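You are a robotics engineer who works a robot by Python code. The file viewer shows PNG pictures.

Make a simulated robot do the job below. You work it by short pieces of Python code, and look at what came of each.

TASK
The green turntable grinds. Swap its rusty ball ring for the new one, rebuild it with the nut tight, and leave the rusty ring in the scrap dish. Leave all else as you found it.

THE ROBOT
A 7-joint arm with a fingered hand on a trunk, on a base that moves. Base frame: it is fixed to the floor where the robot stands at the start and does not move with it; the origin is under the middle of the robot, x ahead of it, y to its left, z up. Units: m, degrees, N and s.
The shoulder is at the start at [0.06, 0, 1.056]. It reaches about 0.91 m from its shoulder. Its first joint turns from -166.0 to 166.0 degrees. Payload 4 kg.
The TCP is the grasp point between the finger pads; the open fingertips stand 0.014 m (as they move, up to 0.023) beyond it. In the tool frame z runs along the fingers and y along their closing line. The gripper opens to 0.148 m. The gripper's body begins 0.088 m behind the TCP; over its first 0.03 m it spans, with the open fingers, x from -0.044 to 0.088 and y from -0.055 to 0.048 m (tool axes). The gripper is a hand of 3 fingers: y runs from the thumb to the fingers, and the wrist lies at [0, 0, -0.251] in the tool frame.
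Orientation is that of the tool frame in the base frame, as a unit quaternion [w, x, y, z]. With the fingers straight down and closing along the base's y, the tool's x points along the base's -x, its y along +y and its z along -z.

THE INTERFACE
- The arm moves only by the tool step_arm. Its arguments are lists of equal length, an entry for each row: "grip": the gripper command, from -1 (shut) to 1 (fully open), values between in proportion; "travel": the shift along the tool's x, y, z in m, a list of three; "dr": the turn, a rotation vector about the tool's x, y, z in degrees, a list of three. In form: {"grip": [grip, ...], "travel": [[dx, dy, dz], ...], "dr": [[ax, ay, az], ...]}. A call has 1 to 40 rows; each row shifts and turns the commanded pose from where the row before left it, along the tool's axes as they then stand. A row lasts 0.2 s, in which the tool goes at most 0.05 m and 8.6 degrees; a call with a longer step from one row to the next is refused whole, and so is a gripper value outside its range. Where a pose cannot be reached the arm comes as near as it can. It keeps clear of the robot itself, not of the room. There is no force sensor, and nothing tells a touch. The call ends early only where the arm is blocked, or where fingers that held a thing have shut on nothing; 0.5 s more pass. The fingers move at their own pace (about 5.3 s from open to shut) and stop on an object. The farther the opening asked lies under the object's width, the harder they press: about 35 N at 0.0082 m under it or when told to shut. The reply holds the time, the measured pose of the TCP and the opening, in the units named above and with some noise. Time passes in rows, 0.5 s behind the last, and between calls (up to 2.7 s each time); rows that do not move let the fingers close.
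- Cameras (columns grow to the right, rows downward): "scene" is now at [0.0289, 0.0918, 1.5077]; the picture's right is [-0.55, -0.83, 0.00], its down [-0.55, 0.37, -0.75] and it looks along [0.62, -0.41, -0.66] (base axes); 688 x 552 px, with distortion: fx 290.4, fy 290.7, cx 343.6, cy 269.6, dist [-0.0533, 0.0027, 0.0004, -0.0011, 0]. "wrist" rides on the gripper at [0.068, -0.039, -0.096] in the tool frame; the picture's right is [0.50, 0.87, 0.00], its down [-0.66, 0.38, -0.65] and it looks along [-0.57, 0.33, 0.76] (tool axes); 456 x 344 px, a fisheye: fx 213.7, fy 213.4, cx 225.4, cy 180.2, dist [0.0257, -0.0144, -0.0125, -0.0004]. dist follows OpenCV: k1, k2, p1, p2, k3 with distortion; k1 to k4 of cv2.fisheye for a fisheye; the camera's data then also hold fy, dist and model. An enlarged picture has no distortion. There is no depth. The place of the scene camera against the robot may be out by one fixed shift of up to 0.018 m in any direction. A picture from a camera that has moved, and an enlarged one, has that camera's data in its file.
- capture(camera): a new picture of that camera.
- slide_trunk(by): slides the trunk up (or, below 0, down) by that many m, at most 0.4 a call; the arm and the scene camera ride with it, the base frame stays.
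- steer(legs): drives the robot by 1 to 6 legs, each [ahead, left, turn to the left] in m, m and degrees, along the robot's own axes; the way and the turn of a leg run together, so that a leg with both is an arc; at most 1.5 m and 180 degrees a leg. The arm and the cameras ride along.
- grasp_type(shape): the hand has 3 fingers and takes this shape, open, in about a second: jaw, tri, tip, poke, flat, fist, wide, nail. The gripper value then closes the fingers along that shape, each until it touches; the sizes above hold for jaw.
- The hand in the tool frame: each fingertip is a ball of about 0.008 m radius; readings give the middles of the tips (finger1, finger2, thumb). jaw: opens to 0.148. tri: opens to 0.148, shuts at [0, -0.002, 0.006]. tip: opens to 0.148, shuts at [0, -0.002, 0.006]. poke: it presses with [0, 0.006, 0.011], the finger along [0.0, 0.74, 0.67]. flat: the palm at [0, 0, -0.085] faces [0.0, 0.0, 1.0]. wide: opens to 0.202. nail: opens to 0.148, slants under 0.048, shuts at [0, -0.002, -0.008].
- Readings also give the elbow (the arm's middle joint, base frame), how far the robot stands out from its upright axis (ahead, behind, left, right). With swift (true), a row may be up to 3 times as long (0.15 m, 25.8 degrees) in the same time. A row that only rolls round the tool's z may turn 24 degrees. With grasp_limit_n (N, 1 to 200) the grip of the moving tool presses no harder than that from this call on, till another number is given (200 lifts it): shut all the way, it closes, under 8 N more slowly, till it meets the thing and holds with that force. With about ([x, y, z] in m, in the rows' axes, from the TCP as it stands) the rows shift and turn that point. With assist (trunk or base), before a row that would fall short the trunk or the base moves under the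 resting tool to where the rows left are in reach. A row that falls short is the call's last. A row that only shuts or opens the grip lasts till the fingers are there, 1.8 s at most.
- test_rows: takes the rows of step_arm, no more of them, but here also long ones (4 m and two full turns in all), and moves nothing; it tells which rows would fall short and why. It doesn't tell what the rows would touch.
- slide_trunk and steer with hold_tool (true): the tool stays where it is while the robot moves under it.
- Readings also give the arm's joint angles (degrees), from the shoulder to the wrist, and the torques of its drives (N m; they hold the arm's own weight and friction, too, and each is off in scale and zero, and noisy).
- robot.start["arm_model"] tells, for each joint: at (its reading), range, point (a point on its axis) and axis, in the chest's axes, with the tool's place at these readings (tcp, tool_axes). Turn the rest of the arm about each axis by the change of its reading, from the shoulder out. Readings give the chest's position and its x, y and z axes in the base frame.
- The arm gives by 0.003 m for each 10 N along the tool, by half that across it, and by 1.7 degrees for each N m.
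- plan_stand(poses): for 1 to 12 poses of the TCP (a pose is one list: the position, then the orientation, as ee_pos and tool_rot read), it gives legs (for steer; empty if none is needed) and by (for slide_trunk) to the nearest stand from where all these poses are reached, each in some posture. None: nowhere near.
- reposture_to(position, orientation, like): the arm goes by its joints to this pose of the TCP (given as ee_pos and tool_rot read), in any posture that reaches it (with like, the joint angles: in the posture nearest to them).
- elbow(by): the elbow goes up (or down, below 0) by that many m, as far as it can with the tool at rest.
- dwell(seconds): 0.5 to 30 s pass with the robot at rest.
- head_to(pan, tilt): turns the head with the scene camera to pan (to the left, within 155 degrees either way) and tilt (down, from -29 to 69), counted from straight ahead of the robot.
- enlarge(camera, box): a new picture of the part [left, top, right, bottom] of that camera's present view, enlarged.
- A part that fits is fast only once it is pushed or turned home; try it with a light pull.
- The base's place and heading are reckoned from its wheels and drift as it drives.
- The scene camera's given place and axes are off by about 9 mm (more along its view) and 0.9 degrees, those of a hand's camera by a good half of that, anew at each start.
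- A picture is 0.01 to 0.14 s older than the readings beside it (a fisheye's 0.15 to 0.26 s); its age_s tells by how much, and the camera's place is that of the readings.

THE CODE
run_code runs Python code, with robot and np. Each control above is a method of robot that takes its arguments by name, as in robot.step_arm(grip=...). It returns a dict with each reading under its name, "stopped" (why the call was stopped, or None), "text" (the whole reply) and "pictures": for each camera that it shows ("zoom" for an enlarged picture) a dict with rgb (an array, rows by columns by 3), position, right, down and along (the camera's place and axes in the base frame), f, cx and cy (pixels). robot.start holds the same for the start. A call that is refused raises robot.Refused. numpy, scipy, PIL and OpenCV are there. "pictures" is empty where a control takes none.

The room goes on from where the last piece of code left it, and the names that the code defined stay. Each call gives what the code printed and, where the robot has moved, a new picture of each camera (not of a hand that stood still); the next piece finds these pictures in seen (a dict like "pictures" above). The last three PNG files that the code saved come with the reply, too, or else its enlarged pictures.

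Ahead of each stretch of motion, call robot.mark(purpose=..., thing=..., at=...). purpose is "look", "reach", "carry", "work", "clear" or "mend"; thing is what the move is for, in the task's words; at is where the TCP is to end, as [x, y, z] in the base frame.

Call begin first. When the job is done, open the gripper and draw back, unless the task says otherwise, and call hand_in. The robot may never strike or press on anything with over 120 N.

Request:
begin()

```text
The code runs in /workdir/runs/start0.
clock: 0.0
ee_pos: [0.2023, -0.26, 0.9931]
tool_rot: [0.0, -0.001, 1.0, 0.0]
grip_width: 0.1477
shape: jaw
fingertips: [[0.0716, 0.0405, 0.0064], [-0.0713, 0.0412, 0.0057], [-0.0006, -0.0816, 0.0058]]
joint angles: [38.5, -5.0, -21.6, 128.9, -2.2, 55.8, -148.7]
joint torques: [-0.08, -6.1, 0.32, -5.13, -0.04, -0.01, 0.05]
elbow: [0.0529, -0.0136, 1.3956]
trunk travel left (down, up): [-0.491, 0.099]
robot x, y, heading: [-0.0017, 0.0008, 0.1]
stands out: [0.286, 0.285, 0.321, 0.351]
chest position: [-0.0004, 0.0, 1.056]
chest axes: [[1.0, 0.0, 0.0], [0.0, 1.0, 0.0], [0.0, 0.0, 1.0]]
head pan, tilt: [-33.6, 41.6]
at 0 s; pictures: scene, wrist
```

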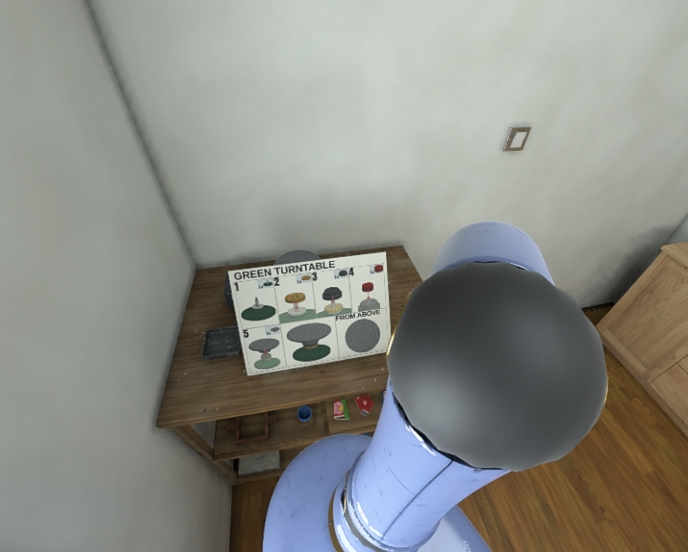

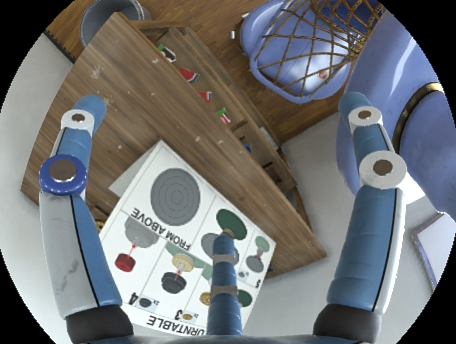

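```python
import json
from PIL import Image
print({k:(v if k not in('pictures',) else None) for k,v in robot.start.items()})
r=robot.enlarge(camera="scene", box=[215,240,405,390])
print(r['text'])
r2=robot.enlarge(camera="scene", box=[150,220,430,480])
```

```text
{'stopped': None, 'text': 'clock: 0.0\nee_pos: [0.2023, -0.26, 0.9931]\ntool_rot: [0.0, -0.001, 1.0, 0.0]\ngrip_width: 0.1477\nshape: jaw\nfingertips: [[0.0716, 0.0405, 0.0064], [-0.0713, 0.0412, 0.0057], [-0.0006, -0.0816, 0.0058]]\njoint angles: [38.5, -5.0, -21.6, 128.9, -2.2, 55.8, -148.7]\njoint torques: [-0.08, -6.1, 0.32, -5.13, -0.04, -0.01, 0.05]\nelbow: [0.0529, -0.0136, 1.3956]\ntrunk travel left (down, up): [-0.491, 0.099]\nrobot x, y, heading: [-0.0017, 0.0008, 0.1]\nstands out: [0.286, 0.285, 0.321, 0.351]\nchest position: [-0.0004, 0.0, 1.056]\nchest axes: [[1.0, 0.0, 0.0], [0.0, 1.0, 0.0], [0.0, 0.0, 1.0]]\nhead pan, tilt: [-33.6, 41.6]', 'clock': 0.0, 'ee_pos': [0.2023, -0.26, 0.9931], 'tool_rot': [0.0, -0.001, 1.0, 0.0], 'grip_width': 0.1477, 'shape': 'jaw', 'fingertips': [[0.0716, 0.0405, 0.0064], [-0.0713, 0.0412, 0.0057], [-0.0006, -0.0816, 0.0058]], 'joint angles': [38.5, -5.0, -21.6, 128.9, -2.2, 55.8, -148.7], 'joint torques': [-0.08, -6.1, 0.32, -5.13, -0.04, -0.01, 0.05], 'elbow': [0.0529, -0.0136, 1.3956], 'trunk travel left (down, up)': [-0.491, 0.099], 'robot x, y, heading': [-0.0017, 0.0008, 0.1], 'stands out': [0.286, 0.285, 0.321, 0.351], 'chest position': [-0.0004, 0.0, 1.056], 'chest axes': [[1.0, 0.0, 0.0], [0.0, 1.0, 0.0], [0.0, 0.0, 1.0]], 'head pan, tilt': [-33.6, 41.6], 'pictures': None, 'arm_model': {'at': [38.47, -5.03, -21.61, 128.89, -2.24, 55.81, -148.75], 'range': [[-164.0, 164.0], [-84.0, 118.0], [-147.0, 147.0], [2.0, 147.0], [-164.0, 164.0], [-115.0, 115.0], [-172.0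, 172.0]], 'point': [[0.06, 0.0, -0.1617], [0.06, 0.0, 0.0002], [0.0531, 0.0055, 0.1008], [0.0551, -0.0132, 0.3385], [0.1089, -0.1047, 0.3105], [0.2032, -0.2602, 0.1869], [0.2032, -0.2602, 0.1169]], 'axis': [[0.0, 0.0, -1.0], [0.6221, 0.7829, 0.0], [-0.0686, 0.0545, 0.9962], [0.8657, 0.4996, 0.0322], [0.4291, -0.7071, -0.562], [0.8549, 0.5188, -0.0001], [-0.0001, 0.0, -1.0]], 'slides': [False, False, False, False, False, False, False], 'tcp': [0.2032, -0.2602, -0.0638], 'tool_axes': [[-1.0, 0.0, 0.0001], [0.0, 1.0, 0.0], [-0.0001, 0.0, -1.0]]}}
3.56 times; it has an f, cx and cy of its own
at 0 s; pictures: 002_zoom.png, 003_zoom.png
```

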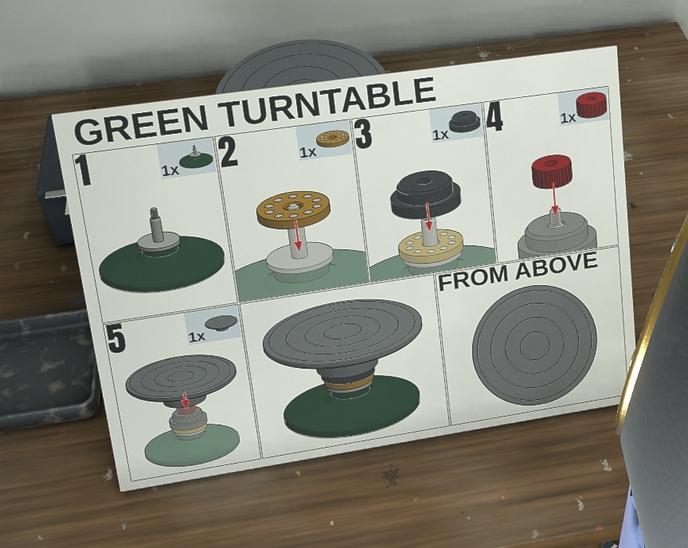

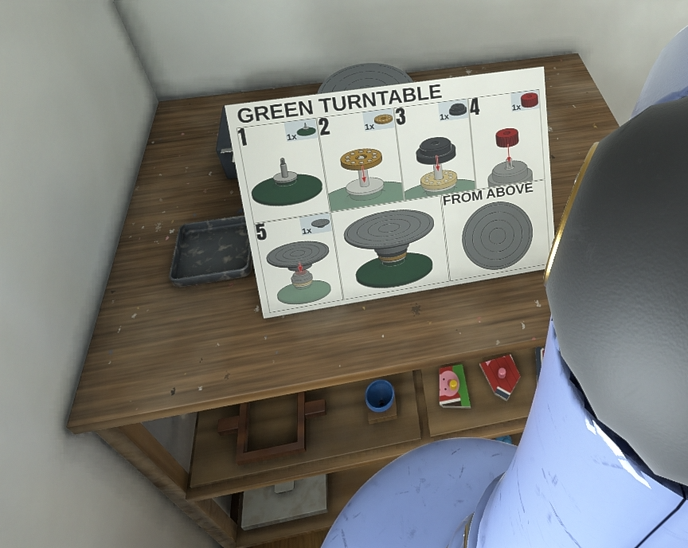

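```python
a=robot.enlarge(camera="scene", box=[228,250,330,330])
b=robot.enlarge(camera="scene", box=[300,245,400,325])
c=robot.enlarge(camera="scene", box=[235,305,340,385])
print({k:v for k,v in robot.start['pictures']['scene'].items() if k!='rgb'})
print({k:v for k,v in robot.start['pictures']['wrist'].items() if k!='rgb'})
print({k:v for k,v in c['pictures']['zoom'].items() if k!='rgb'})
```

```text
{'position': array([0.0289, 0.0918, 1.5077]), 'right': array([-0.5536, -0.8328,  0.    ]), 'down': array([-0.553 ,  0.3677, -0.7476]), 'along': array([ 0.6226, -0.4139, -0.6641]), 'f': 290.4, 'cx': 343.6, 'cy': 269.6, 'fy': 290.7, 'dist': array([-0.0533,  0.0027,  0.0004, -0.0011,  0.    ]), 'model': 'radial', 'age_s': 0.054}
{'position': array([ 0.1355, -0.2984,  1.088 ]), 'right': array([-5.00e-01,  8.66e-01,  7.00e-04]), 'down': array([0.6563, 0.3784, 0.6527]), 'along': array([ 0.565 ,  0.3268, -0.7576]), 'f': 213.7, 'cx': 225.4, 'cy': 180.2, 'fy': 213.4, 'dist': array([ 0.0257, -0.0144, -0.0125, -0.0004]), 'model': 'fisheye', 'age_s': 0.23}
{'position': array([0.0289, 0.0918, 1.5077]), 'right': array([-0.5536, -0.8328,  0.    ]), 'down': array([-0.553 ,  0.3677, -0.7476]), 'along': array([ 0.6226, -0.4139, -0.6641]), 'f': 1875.1, 'cx': 710.9, 'cy': -217.9, 'age_s': 0.054}
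at 0 s; pictures: 004_zoom.png, 005_zoom.png, 006_zoom.png
```

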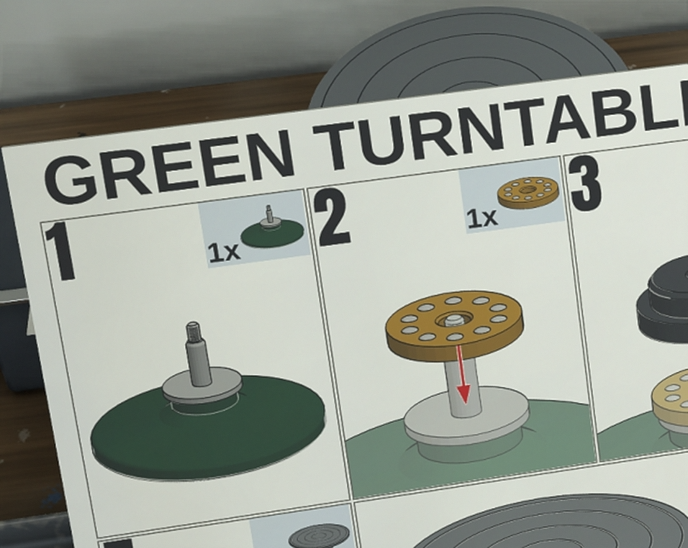

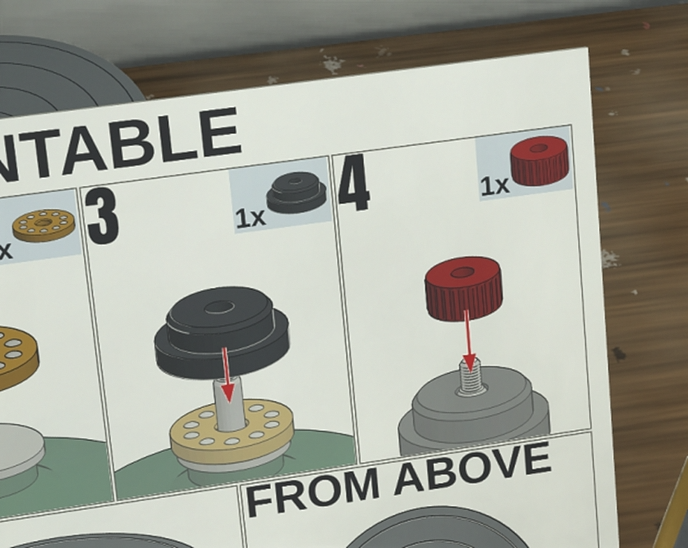

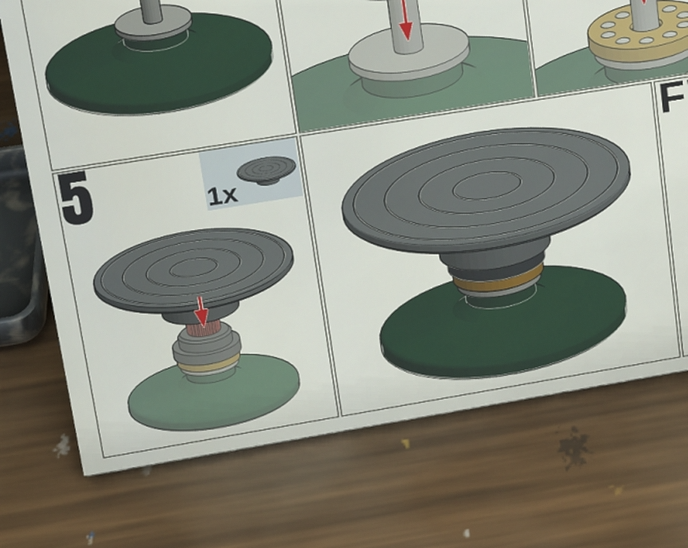

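```python
import cv2
from scipy.spatial.transform import Rotation as Rot
np.set_printoptions(precision=4, suppress=True)
def ray(p,u,v):
    f=p['f']; fy=p.get('fy',f)
    K=np.array([[f,0,p['cx']],[0,fy,p['cy']],[0,0,1.]])
    pt=np.array([[[u,v]]],float)
    m=p.get('model')
    if m=='fisheye':
        x=(u-p['cx'])/f; y=(v-p['cy'])/fy
        td=np.hypot(x,y); k=p['dist']; th=td
        for _ in range(30):
            g=th*(1+k[0]*th**2+k[1]*th**4+k[2]*th**6+k[3]*th**8)-td
            dg=1+3*k[0]*th**2+5*k[1]*th**4+7*k[2]*th**6+9*k[3]*th**8
            th-=g/dg
        s=np.sin(th)/max(td,1e-9)
        c=np.array([x*s,y*s,np.cos(th)])
    elif m=='radial':
        x,y=cv2.undistortPoints(pt,K,np.array(p['dist'],float))[0,0]; c=np.array([x,y,1])
    else:
        c=np.array([(u-p['cx'])/f,(v-p['cy'])/fy,1])
    d=c[0]*np.array(p['right'])+c[1]*np.array(p['down'])+c[2]*np.array(p['along'])
    return np.array(p['position'],float), d/np.linalg.norm(d)
def onz(p,u,v,z):
    o,d=ray(p,u,v); return o+d*(z-o[2])/d[2]
def proj(p,X):
    X=np.atleast_2d(np.array(X,float))-np.array(p['position'])
    c=np.stack([X@np.array(p['right']),X@np.array(p['down']),X@np.array(p['along'])],1)
    f=p['f']; fy=p.get('fy',f); m=p.get('model')
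    if m=='fisheye':
        r=np.hypot(c[:,0],c[:,1]); th=np.arctan2(r,c[:,2]); k=p['dist']
        td=th*(1+k[0]*th**2+k[1]*th**4+k[2]*th**6+k[3]*th**8)
        x=c[:,0]/r*td; y=c[:,1]/r*td
    else:
        x=c[:,0]/c[:,2]; y=c[:,1]/c[:,2]
        if m=='radial':
            k1,k2,p1,p2,k3=p['dist']; r2=x*x+y*y; s=1+k1*r2+k2*r2**2+k3*r2**3
            x,y=x*s+2*p1*x*y+p2*(r2+2*x*x), y*s+p1*(r2+2*y*y)+2*p2*x*y
    return np.stack([x*f+p['cx'],y*fy+p['cy']],1)
def tri(obs):
    A=np.zeros((3,3)); b=np.zeros(3); rs=[]
    for p,u,v in obs:
        o,d=ray(p,u,v); M=np.eye(3)-np.outer(d,d); A+=M; b+=M@o; rs.append((o,M))
    X=np.linalg.solve(A,b)
    return X,[round(float(np.linalg.norm(M@(X-o))),4) for o,M in rs]
S0=robot.start['pictures']['scene']; W0=robot.start['pictures']['wrist']
Z1=r['pictures']['zoom']; Z2=r2['pictures']['zoom']
print('card BL',tri([(Z1,120,491),(W0,277,242)]))
print('card BR',tri([(Z1,630,407),(W0,162,140)]))
print('table FL',tri([(Z2,68,428),(W0,327,255)]))
w=robot.enlarge(camera="wrist", box=[0,0,300,300])
w2=robot.enlarge(camera="wrist", box=[60,140,200,290])
```

```text
card BL (array([0.5117, 0.0921, 0.7569]), [0.0008, 0.0008])
card BR (array([ 0.3678, -0.3018,  0.7288]), [0.0065, 0.0065])
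table FL (array([0.5098, 0.3358, 0.7503]), [0.0012, 0.0012])
at 0 s; pictures: 007_zoom.png, 008_zoom.png
```

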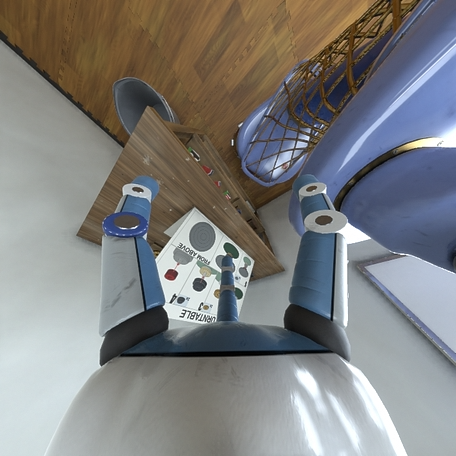

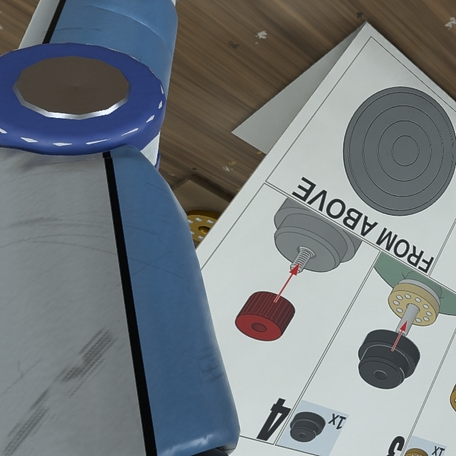

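```python
ZT=0.752
for n,p,u,v in [('FL',Z2,68,428),('BL',Z2,158,101),('BR',Z2,578,54),('front mid',Z2,548,320),('FR w',W0,116,12),('BR w',W0,21,190),('FL w',W0,327,255),
 ('card BL',Z1,120,491),('card BR',Z1,630,407),('card BR w',W0,162,140),('card foot w',W0,109,188),('dish1',Z2,170,283),('dish2',Z2,180,222),('dish3',Z2,250,275),('box',Z1,50,245),('newring',W0,100,225)]:
    print(n,onz(p,u,v,ZT))
for n,u,v in [('floor corner',233,485),('wall',583,308),('cab1',597,323),('cab2',688,440)]:
    print(n,onz(S0,u,v,0))
for z in (0.85,0.9,0.95,1.0):
    print(z,onz(Z1,52,114,z),onz(Z1,617,46,z),onz(Z1,300,40,z),onz(Z1,216,92,z),onz(Z1,384,72,z))
```

```text
FL [0.5074 0.3354 0.752 ]
BL [1.0655 0.1081 0.752 ]
BR [ 0.7254 -0.6787  0.752 ]
front mid [ 0.2948 -0.232   0.752 ]
FR w [ 0.1772 -0.4655  0.752 ]
BR w [ 0.755  -0.7089  0.752 ]
FL w [0.5096 0.3334 0.752 ]
card BL [0.5139 0.0924 0.752 ]
card BR [ 0.3515 -0.286   0.752 ]
card BR w [ 0.3596 -0.3039  0.752 ]
card foot w [ 0.5453 -0.3806  0.752 ]
dish1 [0.6408 0.1861 0.752 ]
dish2 [0.7439 0.1464 0.752 ]
dish3 [0.5896 0.0855 0.752 ]
box [0.7945 0.0617 0.752 ]
newring [ 0.7264 -0.3895  0.752 ]
floor corner [0.5348 0.3321 0.    ]
wall [ 0.1674 -2.0312  0.    ]
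cab1 [ 0.0459 -1.9726  0.    ]
cab2 [-0.593  -1.5816  0.    ]
0.85 [0.8576 0.0144 0.85  ] [ 0.6406 -0.501   0.85  ] [ 0.83   -0.2342  0.85  ] [ 0.8011 -0.1286  0.85  ] [ 0.7369 -0.2804  0.85  ]
0.9 [0.7946 0.0203 0.9   ] [ 0.5941 -0.4559  0.9   ] [ 0.7691 -0.2094  0.9   ] [ 0.7424 -0.1118  0.9   ] [ 0.6831 -0.2521  0.9   ]
0.95 [0.7316 0.0262 0.95  ] [ 0.5476 -0.4108  0.95  ] [ 0.7082 -0.1847  0.95  ] [ 0.6837 -0.0951  0.95  ] [ 0.6293 -0.2238  0.95  ]
1.0 [0.6686 0.0321 1.    ] [ 0.5011 -0.3658  1.    ] [ 0.6473 -0.1599  1.    ] [ 0.625  -0.0783  1.    ] [ 0.5754 -0.1955  1.    ]
at 0 s; pictures: none, as the robot has not moved
```

```python
ang=np.radians(-22.5); U=np.array([np.cos(ang),np.sin(ang),0]); V=np.array([-np.sin(ang),np.cos(ang),0]); Zv=np.array([0,0,1.])
def uv(X): return np.array([X@U,X@V,X[2]])
def xyz(u,v,z): return u*U+v*V+z*Zv
P=xyz(0.775,0.106,0.82)
print(P)
print(robot.plan_stand(poses=[list(P)+[0,0,1,0]])['text'])
a=robot.enlarge(camera="wrist", box=[190,0,340,130])
b=robot.enlarge(camera="wrist", box=[50,0,200,110])
c=robot.enlarge(camera="scene", box=[150,380,330,552])
```

```text
[ 0.7566 -0.1986  0.82  ]
legs: [[0.15, 0.075, 0.0], [0.0, 0.0, -15.0]]
by: 0.0
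at 0 s; pictures: scene, wrist, 010_zoom.png, 011_zoom.png, 012_zoom.png
```

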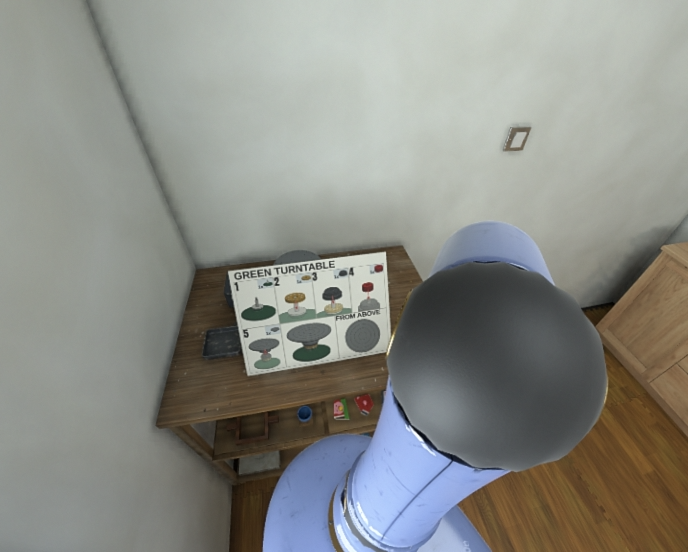

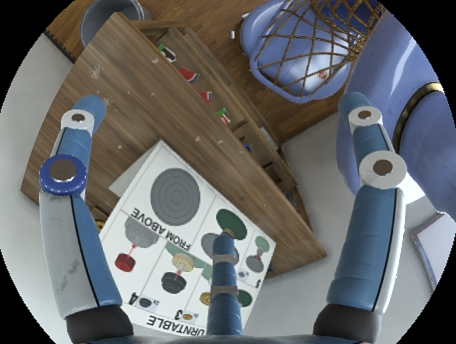

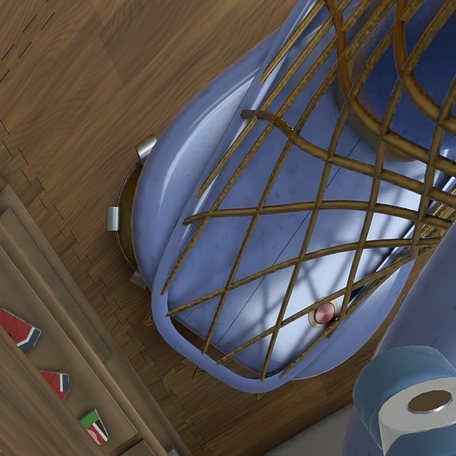

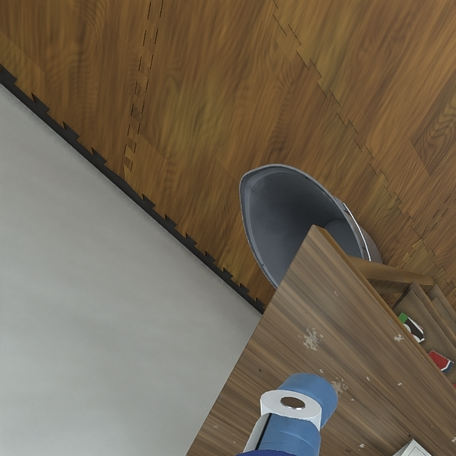

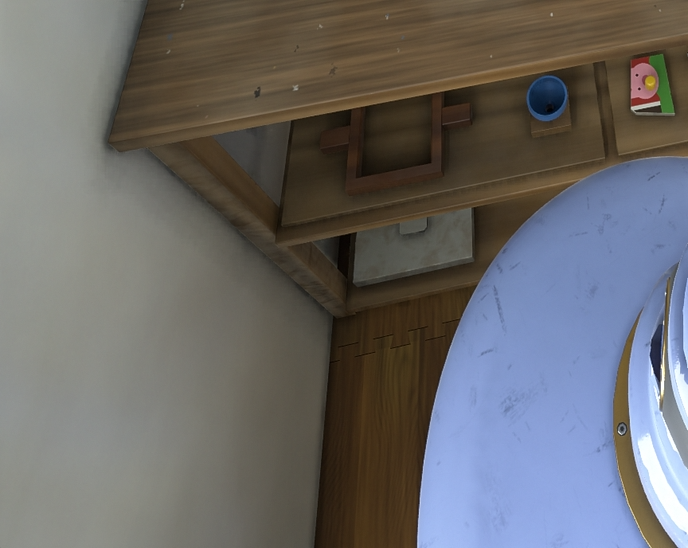

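```python
A=a['pictures']['zoom'];B=b['pictures']['zoom'];C=c['pictures']['zoom']
for z in (0.05,0.15,0.25,0.35,0.45):
    print(z,'wheel',onz(A,108,218,z),'body',onz(A,152,320,z),onz(A,250,392,z),onz(A,200,200,z),onz(A,300,0,z))
print('leg floor',uv(onz(C,340,317,0)), uv(onz(C,470,287,0)), 'wall', uv(onz(C,330,318,0)),uv(onz(C,315,547,0)))
for z in (0.3,0.4,0.5): print('shelf',z,uv(onz(C,277,240,z)),uv(onz(C,600,165,z)))
for z in (0.25,0.3,0.35): print('bucket',z,uv(onz(B,243,175,z)),uv(onz(B,272,285,z)),uv(onz(B,370,255,z)))
for z in (0.8,0.85,0.9): print('chest',z,onz(S0,345,434,z),onz(S0,264,530,z),onz(S0,290,460,z),onz(S0,492,550,z))
print(robot.test_rows(grip=[1]*4,travel=[[-0.3,0.26,0],[-0.15,0,0.1],[-0.05,0,0.05],[-0.05,0,0]],dr=[[0,0,0]]*4)['text'])
```

```text
0.05 wheel [ 0.1553 -0.2627  0.05  ] body [ 0.2563 -0.0901  0.05  ] [0.2653 0.2046 0.05  ] [ 0.0465 -0.1268  0.05  ] [-0.2116 -0.143   0.05  ]
0.15 wheel [ 0.1534 -0.2661  0.15  ] body [ 0.2446 -0.1102  0.15  ] [0.2528 0.1561 0.15  ] [ 0.0551 -0.1433  0.15  ] [-0.1782 -0.1579  0.15  ]
0.25 wheel [ 0.1515 -0.2696  0.25  ] body [ 0.233  -0.1303  0.25  ] [0.2403 0.1077 0.25  ] [ 0.0636 -0.1599  0.25  ] [-0.1447 -0.1729  0.25  ]
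0.35 wheel [ 0.1496 -0.273   0.35  ] body [ 0.2214 -0.1503  0.35  ] [0.2278 0.0592 0.35  ] [ 0.0722 -0.1764  0.35  ] [-0.1113 -0.1879  0.35  ]
0.45 wheel [ 0.1477 -0.2765  0.45  ] body [ 0.2097 -0.1704  0.45  ] [0.2153 0.0108 0.45  ] [ 0.0808 -0.1929  0.45  ] [-0.0779 -0.2029  0.45  ]
leg floor [0.3648 0.504  0.    ] [0.3649 0.3136 0.    ] wall [0.3664 0.5185 0.    ] [0.1265 0.5135 0.    ]
shelf 0.3 [0.3871 0.508  0.3   ] [0.3938 0.0961 0.3   ]
shelf 0.4 [0.3544 0.4739 0.4   ] [0.3605 0.0961 0.4   ]
shelf 0.5 [0.3216 0.4397 0.5   ] [0.3272 0.096  0.5   ]
bucket 0.25 [ 0.5499 -0.7078  0.25  ] [ 0.7013 -0.5901  0.25  ] [ 0.4336 -0.4588  0.25  ]
bucket 0.3 [ 0.5313 -0.6789  0.3   ] [ 0.6738 -0.5682  0.3   ] [ 0.422  -0.4448  0.3   ]
bucket 0.35 [ 0.5128 -0.65    0.35  ] [ 0.6462 -0.5464  0.35  ] [ 0.4104 -0.4308  0.35  ]
chest 0.8 [ 0.224 -0.042  0.8  ] [0.1642 0.1801 0.8   ] [0.245  0.0857 0.8   ] [-0.0963 -0.1502  0.8   ]
chest 0.85 [ 0.2102 -0.0325  0.85  ] [0.1547 0.1739 0.85  ] [0.2297 0.0861 0.85  ] [-0.0874 -0.1331  0.85  ]
chest 0.9 [ 0.1965 -0.0231  0.9   ] [0.1451 0.1676 0.9   ] [0.2144 0.0866 0.9   ] [-0.0786 -0.116   0.9   ]
would fall short: row 4 (row 4: the arm is stretched; short by 0.029 m and 0.0 degrees; no clear posture reaches the last pose from here; it does with the base 0.1 m ahead and 0.0 to the left; it does with the tool turned by [21.0, -21.0, 0.0] degrees about the base axes; with assist the robot looks for a place from which the rows are in reach)
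fingertips at the last pose, as now bent (base frame): [[0.682, 0.041, 0.836], [0.824, 0.041, 0.836], [0.753, -0.082, 0.836]]
at 0 s; pictures: scene, wrist
```

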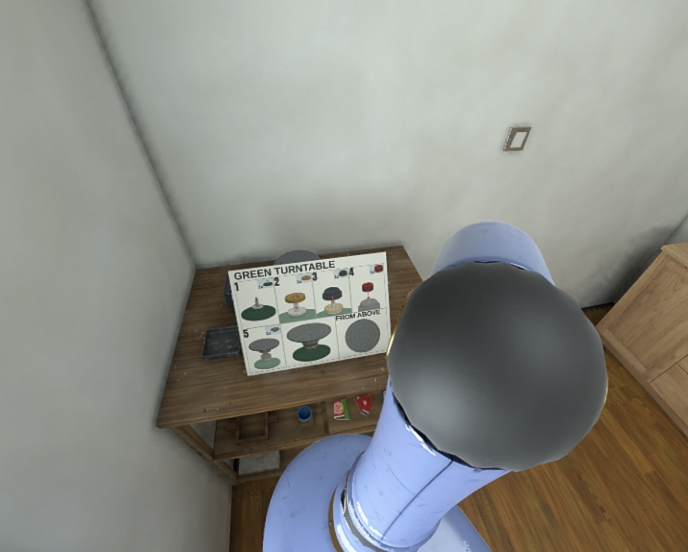

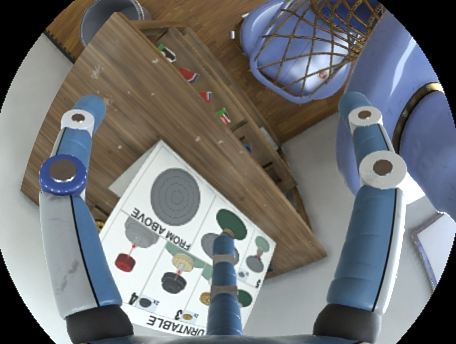

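```python
a=robot.enlarge(camera="wrist", box=[170,20,330,180]); A2=a['pictures']['zoom']
b=robot.enlarge(camera="wrist", box=[230,110,340,270]); B2=b['pictures']['zoom']
c=robot.enlarge(camera="wrist", box=[95,0,215,90]); C2=c['pictures']['zoom']
for z in (0,0.05,0.1): print(z,uv(onz(A,8,186,z)),uv(onz(A,190,455,z)))
```

```text
0 [ 0.3689 -0.3377  0.    ] [0.3708 0.3763 0.    ]
0.05 [ 0.3629 -0.3325  0.05  ] [0.3648 0.3487 0.05  ]
0.1 [ 0.357  -0.3273  0.1   ] [0.3587 0.3211 0.1   ]
at 0 s; pictures: 016_zoom.png, 017_zoom.png, 018_zoom.png
```

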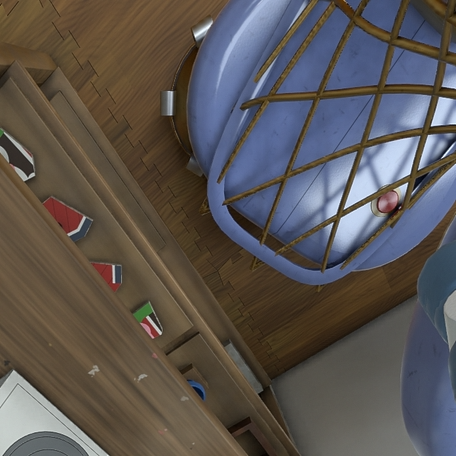

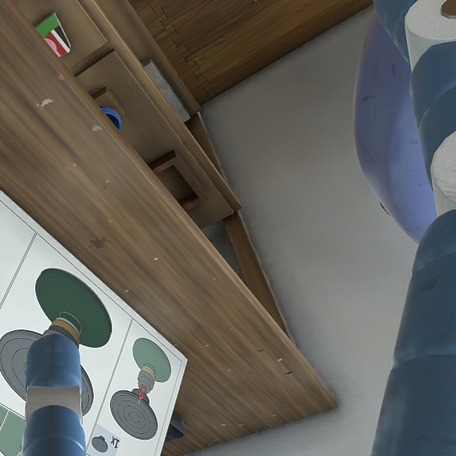

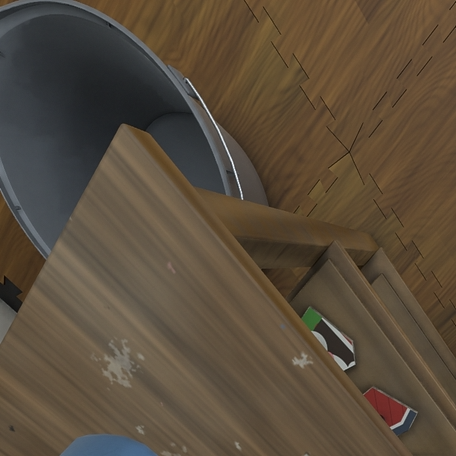

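```python
pts=[(230,0),(203,45),(190,85),(188,130),(200,165),(207,195),(218,228),(255,255),(295,278),(320,284),(355,270),(400,260),(440,228),(162,105),(195,25),(190,168)]
for z in (0.05,0.15,0.25):
    print(z,[tuple(np.round(onz(A2,u,v,z)[:2],3).tolist()) for u,v in pts])
print('leg',uv(onz(C2,378,247,0)),uv(onz(C2,205,190,0.72)),'corner',uv(onz(C2,123,124,ZT)),uv(onz(C2,148,133,0.72)))
print('shelf',[uv(onz(C2,334,240,z)) for z in (0.3,0.35,0.4)])
```

```text
0.05 [(-0.013, -0.234), (0.054, -0.242), (0.109, -0.232), (0.166, -0.2), (0.201, -0.148), (0.237, -0.107), (0.276, -0.051), (0.279, 0.053), (0.273, 0.165), (0.254, 0.225), (0.191, 0.271), (0.125, 0.343), (0.037, 0.363), (0.158, -0.262), (0.04, -0.268), (0.215, -0.163)]
0.15 [(0.001, -0.24), (0.062, -0.247), (0.112, -0.239), (0.163, -0.209), (0.194, -0.163), (0.227, -0.125), (0.262, -0.075), (0.266, 0.019), (0.26, 0.12), (0.243, 0.174), (0.186, 0.216), (0.126, 0.281), (0.046, 0.3), (0.156, -0.265), (0.049, -0.27), (0.207, -0.176)]
0.25 [(0.015, -0.246), (0.069, -0.253), (0.114, -0.245), (0.16, -0.219), (0.188, -0.177), (0.217, -0.144), (0.249, -0.098), (0.252, -0.015), (0.246, 0.076), (0.231, 0.124), (0.18, 0.162), (0.127, 0.219), (0.056, 0.236), (0.154, -0.269), (0.058, -0.273), (0.199, -0.189)]
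leg [ 0.3689 -0.3434  0.    ] [ 0.3418 -0.3388  0.72  ] corner [ 0.3436 -0.3647  0.752 ] [ 0.3463 -0.3687  0.72  ]
shelf [array([ 0.3718, -0.3482,  0.3   ]), array([ 0.3634, -0.3403,  0.35  ]), array([ 0.355 , -0.3324,  0.4   ])]
at 0 s; pictures: none, as the robot has not moved
```

```python
def leg_to(state,x,y,h):
    x0,y0,h0=state['robot x, y, heading']; t0=np.radians(h0); th=np.radians(h-h0)
    d=np.array([[np.cos(t0),np.sin(t0)],[-np.sin(t0),np.cos(t0)]])@np.array([x-x0,y-y0])
    M=np.eye(2) if abs(th)<1e-4 else np.array([[np.sin(th),-(1-np.cos(th))],[1-np.cos(th),np.sin(th)]])/th
    al=np.linalg.solve(M,d); return [float(al[0]),float(al[1]),float(h-h0)]
T=xyz(0.055,0.03,0)
lg=leg_to(robot.start,T[0],T[1],-22.5); print(lg)
robot.mark(purpose="reach",thing="green turntable",at=xyz(0.258,-0.23,1.09).tolist())
st=robot.slide_trunk(by=0.095); print(st['text'])
st=robot.steer(legs=[lg]); print(st['text'])
```

```text
[0.062036589081195276, 0.018305274336013196, -22.6]
clock: 1.7
ee_pos: [0.2025, -0.26, 1.0865]
tool_rot: [0.0, -0.001, 1.0, 0.0]
grip_width: 0.1477
shape: jaw
fingertips: [[0.0716, 0.0405, 0.0064], [-0.0713, 0.0412, 0.0057], [-0.0006, -0.0816, 0.0058]]
joint angles: [39.0, -5.0, -21.1, 129.0, -2.2, 55.7, -148.8]
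joint torques: [-0.31, -6.53, 0.54, -5.47, -0.08, 0.03, 0.01]
elbow: [0.0539, -0.0157, 1.4889]
trunk travel left (down, up): [-0.586, 0.004]
robot x, y, heading: [-0.0017, 0.0008, 0.1]
stands out: [0.286, 0.285, 0.321, 0.351]
chest position: [0.0008, 0.0004, 1.1517]
chest axes: [[1.0, 0.0, 0.0001], [0.0, 1.0, -0.0001], [-0.0001, 0.0001, 1.0]]
head pan, tilt: [-33.6, 41.6]
clock: 3.5
ee_pos: [0.1543, -0.3123, 1.0865]
tool_rot: [0.0, 0.191, 0.982, 0.0]
grip_width: 0.1477
shape: jaw
fingertips: [[0.0716, 0.0405, 0.0064], [-0.0713, 0.0412, 0.0057], [-0.0006, -0.0816, 0.0058]]
joint angles: [39.0, -5.0, -21.1, 128.9, -2.2, 55.7, -148.8]
joint torques: [-0.07, -6.4, 0.29, -5.15, -0.06, -0.01, 0.02]
elbow: [0.1096, -0.026, 1.4899]
trunk travel left (down, up): [-0.586, 0.004]
robot x, y, heading: [0.0678, 0.0048, -21.8]
stands out: [0.286, 0.347, 0.321, 0.351]
chest position: [0.0652, 0.0058, 1.1509]
chest axes: [[0.9269, -0.3754, -0.0001], [0.3754, 0.9269, 0.0], [0.0001, 0.0, 1.0]]
head pan, tilt: [-33.6, 41.6]
at 4 s; pictures: scene, wrist
```

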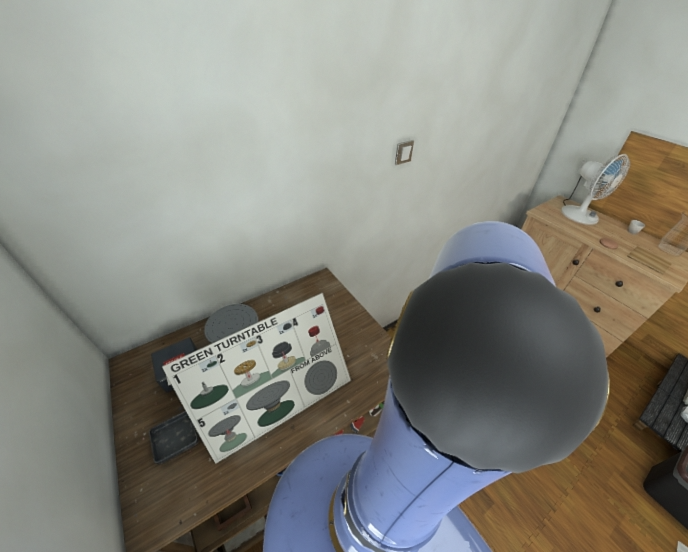

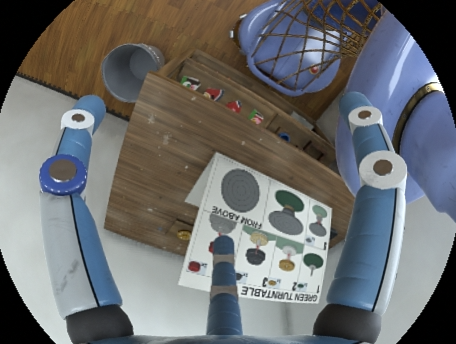

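```python
robot.mark(purpose="look",thing="green turntable",at=st['ee_pos'])
st=robot.head_to(pan=-5,tilt=48)
S1=robot.capture(camera="scene")['pictures']['scene']; W1=seen['wrist']
px=proj(S1,xyz(0.7,0.1,0.85))[0]; print(px)
Z3=robot.enlarge(camera="scene", box=[int(px[0]-130),int(px[1]-70),int(px[0]+130),int(px[1]+138)])['pictures']['zoom']
px=proj(S1,xyz(0.77,0.16,0.85))[0]
Z4=robot.enlarge(camera="scene", box=[int(px[0]-57),int(px[1]-40),int(px[0]+57),int(px[1]+51)])['pictures']['zoom']
Z5=robot.enlarge(camera="wrist", box=[145,190,225,270])['pictures']['zoom']
```

```text
[350.9485 283.1825]
at 5 s; pictures: scene, wrist, 024_zoom.png, 025_zoom.png, 026_zoom.png
```

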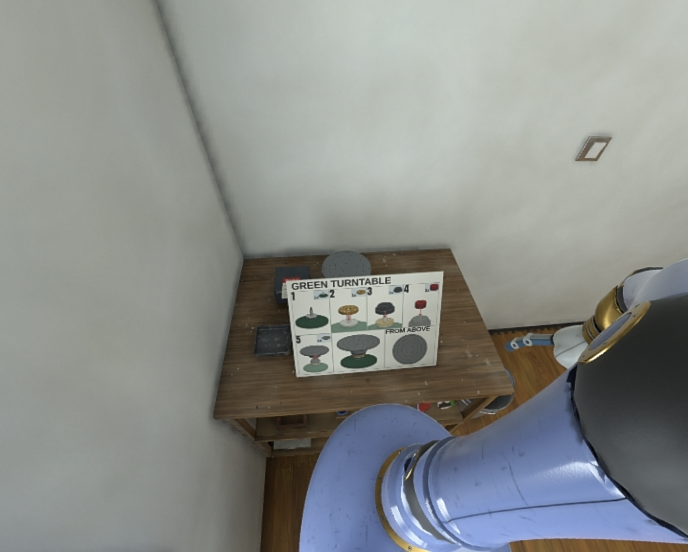

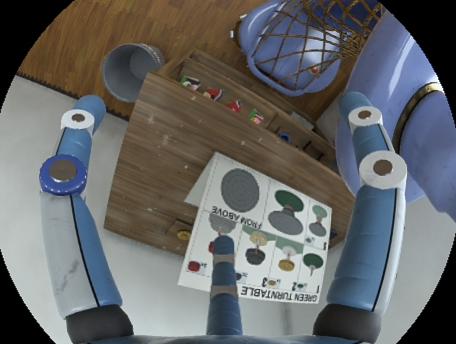

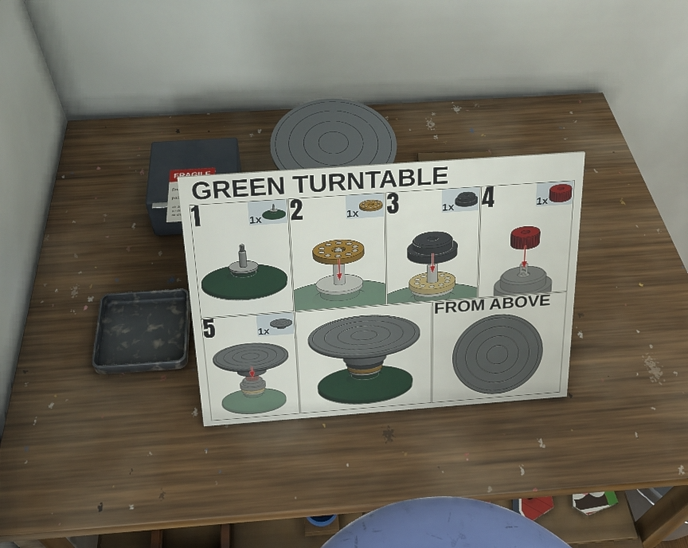

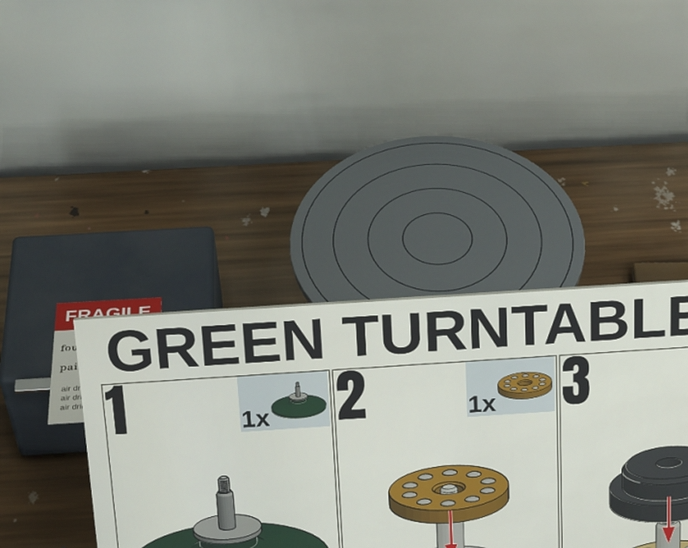

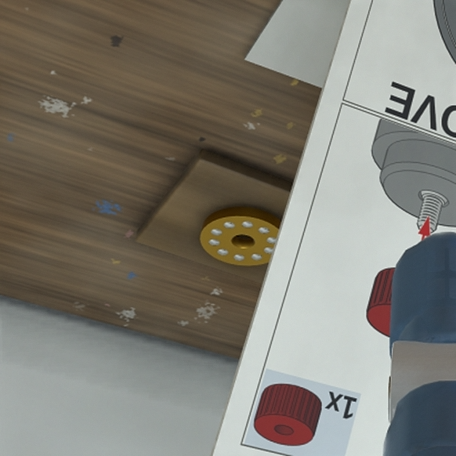

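```python
print('robot',uv(np.array([*st['robot x, y, heading'][:2],0])),uv(np.array(st['chest position'])))
for n,u,v in [('FL',213,418),('FR',514,393),('BL',243,258),('BR',450,249)]: print(n,uv(onz(S1,u,v,ZT)))
for n,u,v in [('cardBL',204,426),('cardBR',567,396),('tBL',67,121),('tBR',604,93),('box foot',155,234)]: print(n,uv(onz(Z3,u,v,ZT)))
for n,u,v in [('dish',94,362),('dish',103,291),('dish',189,290),('dish',187,360)]: print(n,uv(onz(Z3,u,v,ZT+0.02)))
for n,u,v in [('FR',148,72),('BR',105,229),('cardBR',216,152),('foot',184,200)]: print('w',n,uv(onz(W1,u,v,ZT)))
X,e=tri([(Z3,585,152),(W1,179,285),(Z1,617,46)]);print('card TR',uv(X),e)
X,e=tri([(Z3,177,177),(W1,318,303),(Z1,52,114)]);print('card TL',uv(X),e)
X,e=tri([(Z3,567,396),(W1,216,152),(W0,162,140)]);print('card BR',uv(X),e)
for z in (0.76,0.77): print('ring',uv(onz(Z5,243,240,z)),uv(onz(Z5,200,238,z)))
print('pad',uv(onz(Z5,203,150,ZT)),uv(onz(Z5,135,240,ZT)),uv(onz(Z4,636,263,ZT+0.008)),'foot',uv(onz(Z5,245,60,ZT)))
for z in (0.83,0.85,0.87): print('platter',uv(onz(Z4,437,238,z)),uv(onz(Z4,290,245,z)),uv(onz(Z4,585,240,z)),uv(onz(Z4,437,135,z)),'old far',uv(onz(Z1,300,40,z)))
for z in (0.80,0.83): print('box',uv(onz(Z4,12,238,z)),uv(onz(Z4,214,228,z)),uv(onz(Z4,3,390,z)))
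```

```text
robot [0.0606 0.0304 0.    ] [0.0576 0.0302 1.1509]
FL [0.3388 0.5075 0.752 ]
FR [ 0.3354 -0.3392  0.752 ]
BL [0.9458 0.5148 0.752 ]
BR [ 0.931  -0.3422  0.752 ]
cardBL [0.4377 0.2834 0.752 ]
cardBR [ 0.4398 -0.1367  0.752 ]
tBL [0.938  0.5114 0.752 ]
tBR [ 0.9334 -0.3463  0.752 ]
box foot [0.7097 0.3583 0.752 ]
dish [0.5158 0.4117 0.772 ]
dish [0.6119 0.4127 0.772 ]
dish [0.6048 0.3048 0.772 ]
dish [0.5098 0.3031 0.772 ]
w FR [ 0.3468 -0.3617  0.752 ]
w BR [ 0.9733 -0.3558  0.752 ]
w cardBR [ 0.4516 -0.1442  0.752 ]
w foot [ 0.6458 -0.145   0.752 ]
card TR [ 0.5833 -0.1373  1.0231] [0.0057, 0.0098, 0.0052]
card TL [0.5839 0.2795 1.021 ] [0.0037, 0.0052, 0.0027]
card BR [ 0.4495 -0.1417  0.7464] [0.0071, 0.0049, 0.0022]
ring [ 0.8067 -0.0743  0.76  ] [ 0.8193 -0.1001  0.76  ]
ring [ 0.7922 -0.0788  0.77  ] [ 0.8045 -0.104   0.77  ]
pad [ 0.7408 -0.1309  0.752 ] [ 0.856  -0.1344  0.752 ] [ 0.8213 -0.0236  0.76  ] foot [ 0.6515 -0.1408  0.752 ]
platter [0.7891 0.1071 0.83  ] [0.7903 0.194  0.83  ] [0.7806 0.02   0.83  ] [0.8761 0.0996 0.83  ] old far [0.8828 0.1014 0.83  ]
platter [0.7708 0.1088 0.85  ] [0.7721 0.1934 0.85  ] [0.7625 0.024  0.85  ] [0.8556 0.1015 0.85  ] old far [0.8565 0.1012 0.85  ]
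platter [0.7526 0.1105 0.87  ] [0.7538 0.1929 0.87  ] [0.7445 0.028  0.87  ] [0.835  0.1035 0.87  ] old far [0.8302 0.1011 0.87  ]
box [0.837  0.3652 0.8   ] [0.8357 0.2413 0.8   ] [0.7189 0.3612 0.8   ]
box [0.8089 0.3579 0.83  ] [0.8076 0.2387 0.83  ] [0.6952 0.3541 0.83  ]
at 5 s; pictures: none, as the robot has not moved
```

```python
def Rq(q): return Rot.from_quat([q[1],q[2],q[3],q[0]])
def qR(R):
    x,y,z,w=R.as_quat(); return [float(w),float(x),float(y),float(z)]
RD=Rot.from_matrix(np.diag([-1.,1,-1]))
def Rdown(yaw): # yaw: degrees CCW from the table-square pose
    return Rot.from_euler('z',-22.5+yaw,degrees=True)*RD
def cur(s=None):
    s=s or st; return np.array(s['ee_pos'],float),Rq(s['tool_rot'])
def yaw_of(R): 
    return (R*Rdown(0).inv()).as_rotvec(degrees=True)
def rows_from(poses,start):
    p,R=start; tr=[];dr=[]
    for p2,R2 in poses:
        tr.append(R.inv().apply(np.array(p2)-p).tolist()); dr.append((R.inv()*R2).as_rotvec(degrees=True).tolist()); p,R=np.array(p2),R2
    return tr,dr
def show(s=None):
    s=s or st
    p,R=cur(s); zt=R.apply([0,0,1])
    xt=R.apply([-1,0,0]); yw=np.degrees(np.arctan2(xt@V,xt@U))
    print('t',s['clock'],'uvz',uv(p),'yaw %.1f'%yw,'lean(u,v)',np.degrees(uv(zt)[:2]).round(2),'w',s['grip_width'],'stop',s['stopped'])
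    print('  q',s['joint angles'],'tau',s['joint torques'],'elbow',uv(np.array(s['elbow'])),'chest',uv(np.array(s['chest position'])))
    print('  tips',s['fingertips'])
def line(start,p2,R2,n):
    p,R=start; rv=(R2*R.inv()).as_rotvec()
    return [(p+(np.array(p2)-p)*k/n, Rot.from_rotvec(rv*k/n)*R) for k in range(1,n+1)]
LOG=[]
def run(poses,grip,start=None,**kw):
    global st,CMD
    tr,dr=rows_from(poses,start or cur())
    g=[float(grip)]*len(tr) if np.isscalar(grip) else [float(x) for x in grip]
    st=robot.step_arm(grip=g,travel=tr,dr=dr,**kw); CMD=poses[-1]; LOG.append(st); show(); return st
p0,R0=cur(); u0=uv(p0)
robot.mark(purpose="reach",thing="platter of the green turntable",at=xyz(0.77,0.108,0.85).tolist())
run(line((p0,R0),xyz(u0[0]-0.002,u0[1]+0.03,u0[2]),Rdown(30),4),1)
print(st['text'])
```

```text
t 6.0 uvz [ 0.2605 -0.1972  1.0881] yaw 30.2 lean(u,v) [0.1  0.05] w 0.1477 stop None
  q [34.8, -10.1, -21.4, 133.3, -4.3, 56.2, -173.3] tau [-0.34, -4.05, 0.5, -5.45, 0.05, 0.04, 0.03] elbow [0.0865 0.0333 1.4845] chest [0.0576 0.0303 1.1509]
  tips [[0.0716, 0.0405, 0.0064], [-0.0713, 0.0412, 0.0057], [-0.0006, -0.0816, 0.0058]]
clock: 6.0
ee_pos: [0.1652, -0.2819, 1.0881]
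tool_rot: [0.001, -0.067, 0.998, 0.0]
grip_width: 0.1477
shape: jaw
fingertips: [[0.0716, 0.0405, 0.0064], [-0.0713, 0.0412, 0.0057], [-0.0006, -0.0816, 0.0058]]
joint angles: [34.8, -10.1, -21.4, 133.3, -4.3, 56.2, -173.3]
joint torques: [-0.34, -4.05, 0.5, -5.45, 0.05, 0.04, 0.03]
elbow: [0.0927, -0.0023, 1.4845]
joints allow a turn about the tool's z of: [350.0, 0.0]
trunk travel left (down, up): [-0.586, 0.004]
robot x, y, heading: [0.0676, 0.0049, -21.8]
stands out: [0.261, 0.347, 0.328, 0.326]
chest position: [0.0648, 0.006, 1.1509]
chest axes: [[0.9272, -0.3747, 0.0001], [0.3747, 0.9272, -0.0001], [-0.0001, 0.0001, 1.0]]
head pan, tilt: [-5.0, 47.9]
at 6 s; pictures: scene, wrist
```

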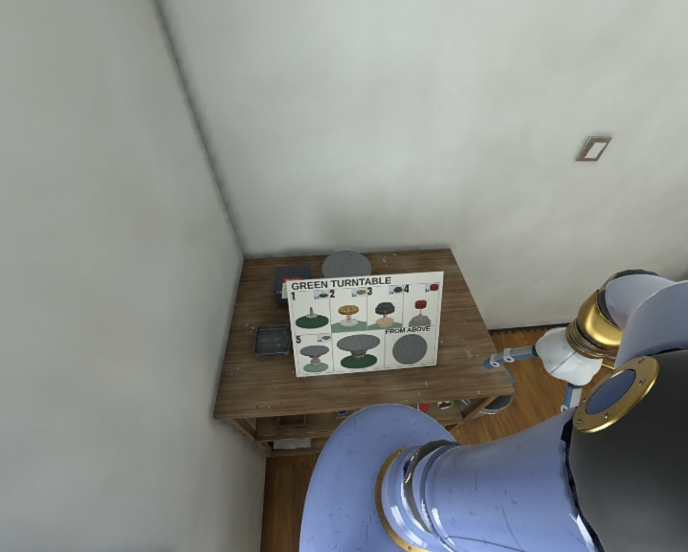

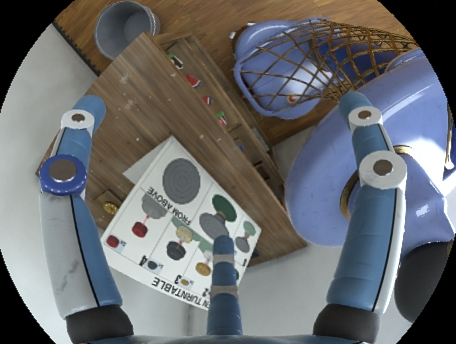

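```python
W2=seen['wrist']
A3=robot.enlarge(camera="wrist", box=[170,10,310,150])['pictures']['zoom']
Z6=robot.enlarge(camera="wrist", box=[80,175,145,240])['pictures']['zoom']
def overlay(p,pts3=None,lines=None,name='ov.png',s=2):
    im=cv2.resize(np.ascontiguousarray(p['rgb']),None,fx=s,fy=s,interpolation=cv2.INTER_CUBIC)
    cols=[(255,0,0),(0,255,0),(0,200,255),(255,255,0),(255,0,255),(255,255,255)]
    for i,L in enumerate(lines or []):
        q=(proj(p,L)+0.5)*s-0.5
        cv2.polylines(im,[np.round(q*16).astype(np.int32)],False,cols[i%6],1,cv2.LINE_AA,4)
    for i,X in enumerate(pts3 or []):
        q=(proj(p,X)[0]+0.5)*s-0.5; cv2.drawMarker(im,tuple(np.round(q).astype(int).tolist()),cols[i%6],cv2.MARKER_CROSS,12,1)
    Image.fromarray(im).save(name)
L=[np.array([xyz(0.36,v,z) for v in np.linspace(-0.36,0.5,10)]) for z in (0,0.1,0.37)]
L.append(np.array([xyz(0.058+0.261,v,0.2) for v in np.linspace(-0.2,0.25,10)]))
overlay(A3,lines=L); Image.fromarray(Z6['rgb']).save('z6.png')
```

```text
at 6 s; pictures: ov.png, z6.png
```

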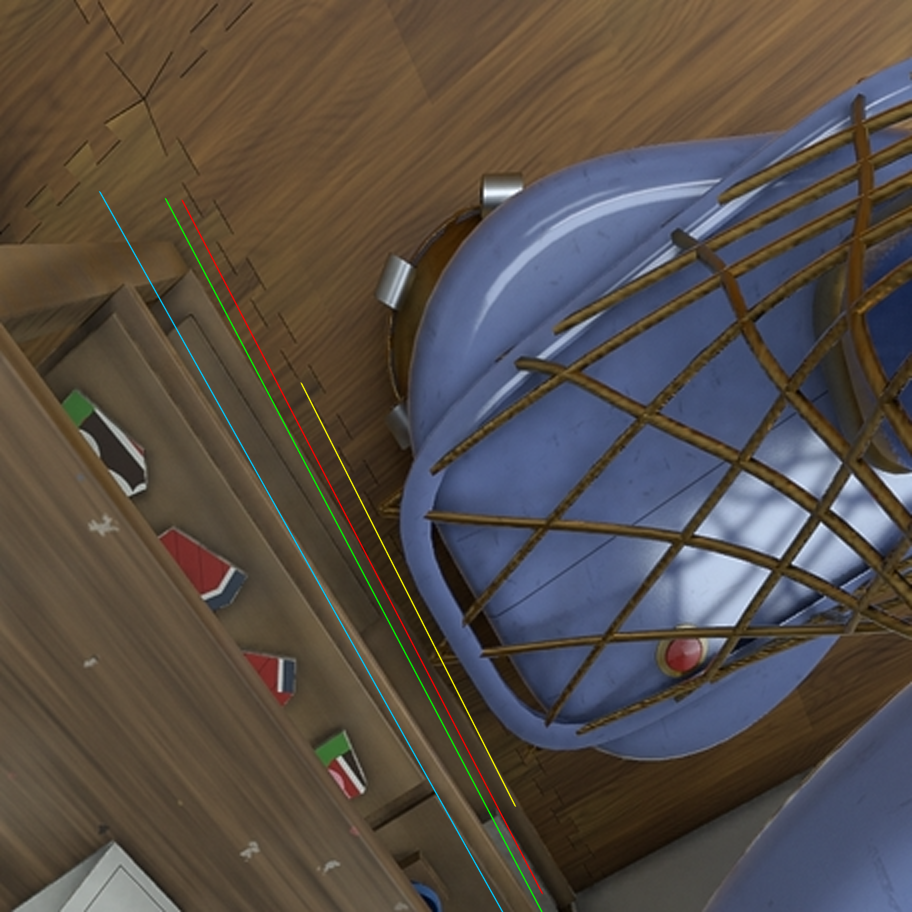

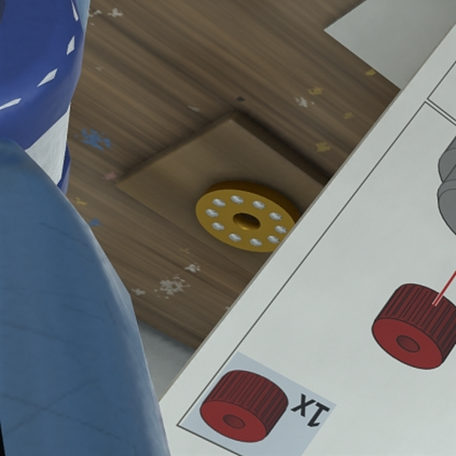

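```python
st=robot.steer(legs=[[0.022,-0.02,0]]); show(); print(st['robot x, y, heading'],st['stands out'])
run(line(cur(),xyz(0.715,0.06,1.07),Rdown(30),12),1)
W3=robot.capture(camera="wrist")['pictures']['wrist']; st3=st
```

```text
t 7.2 uvz [ 0.2834 -0.2174  1.0874] yaw 30.1 lean(u,v) [0.15 0.2 ] w 0.1477 stop None
  q [34.9, -10.0, -21.5, 133.2, -4.1, 56.3, -173.2] tau [-0.31, -4.81, 0.57, -4.95, 0.01, -0.08, 0.01] elbow [0.1125 0.0134 1.4855] chest [0.0795 0.0091 1.1511]
  tips [[0.0716, 0.0405, 0.0064], [-0.0713, 0.0412, 0.0057], [-0.0006, -0.0816, 0.0058]]
[0.0773, -0.022, -22.0] [0.261, 0.351, 0.328, 0.326]
t 10.1 uvz [0.7155 0.0597 1.0696] yaw 30.0 lean(u,v) [-0.26  0.  ] w 0.1477 stop None
  q [-1.3, 43.7, 5.8, 61.8, -4.1, 74.9, -112.8] tau [0.0, -19.43, 0.88, -5.77, 0.08, 0.06, -0.05] elbow [0.3978 0.0229 1.37  ] chest [0.0794 0.0089 1.1511]
  tips [[0.0716, 0.0405, 0.0064], [-0.0713, 0.0412, 0.0057], [-0.0006, -0.0816, 0.0058]]
at 10 s; pictures: scene, wrist
```

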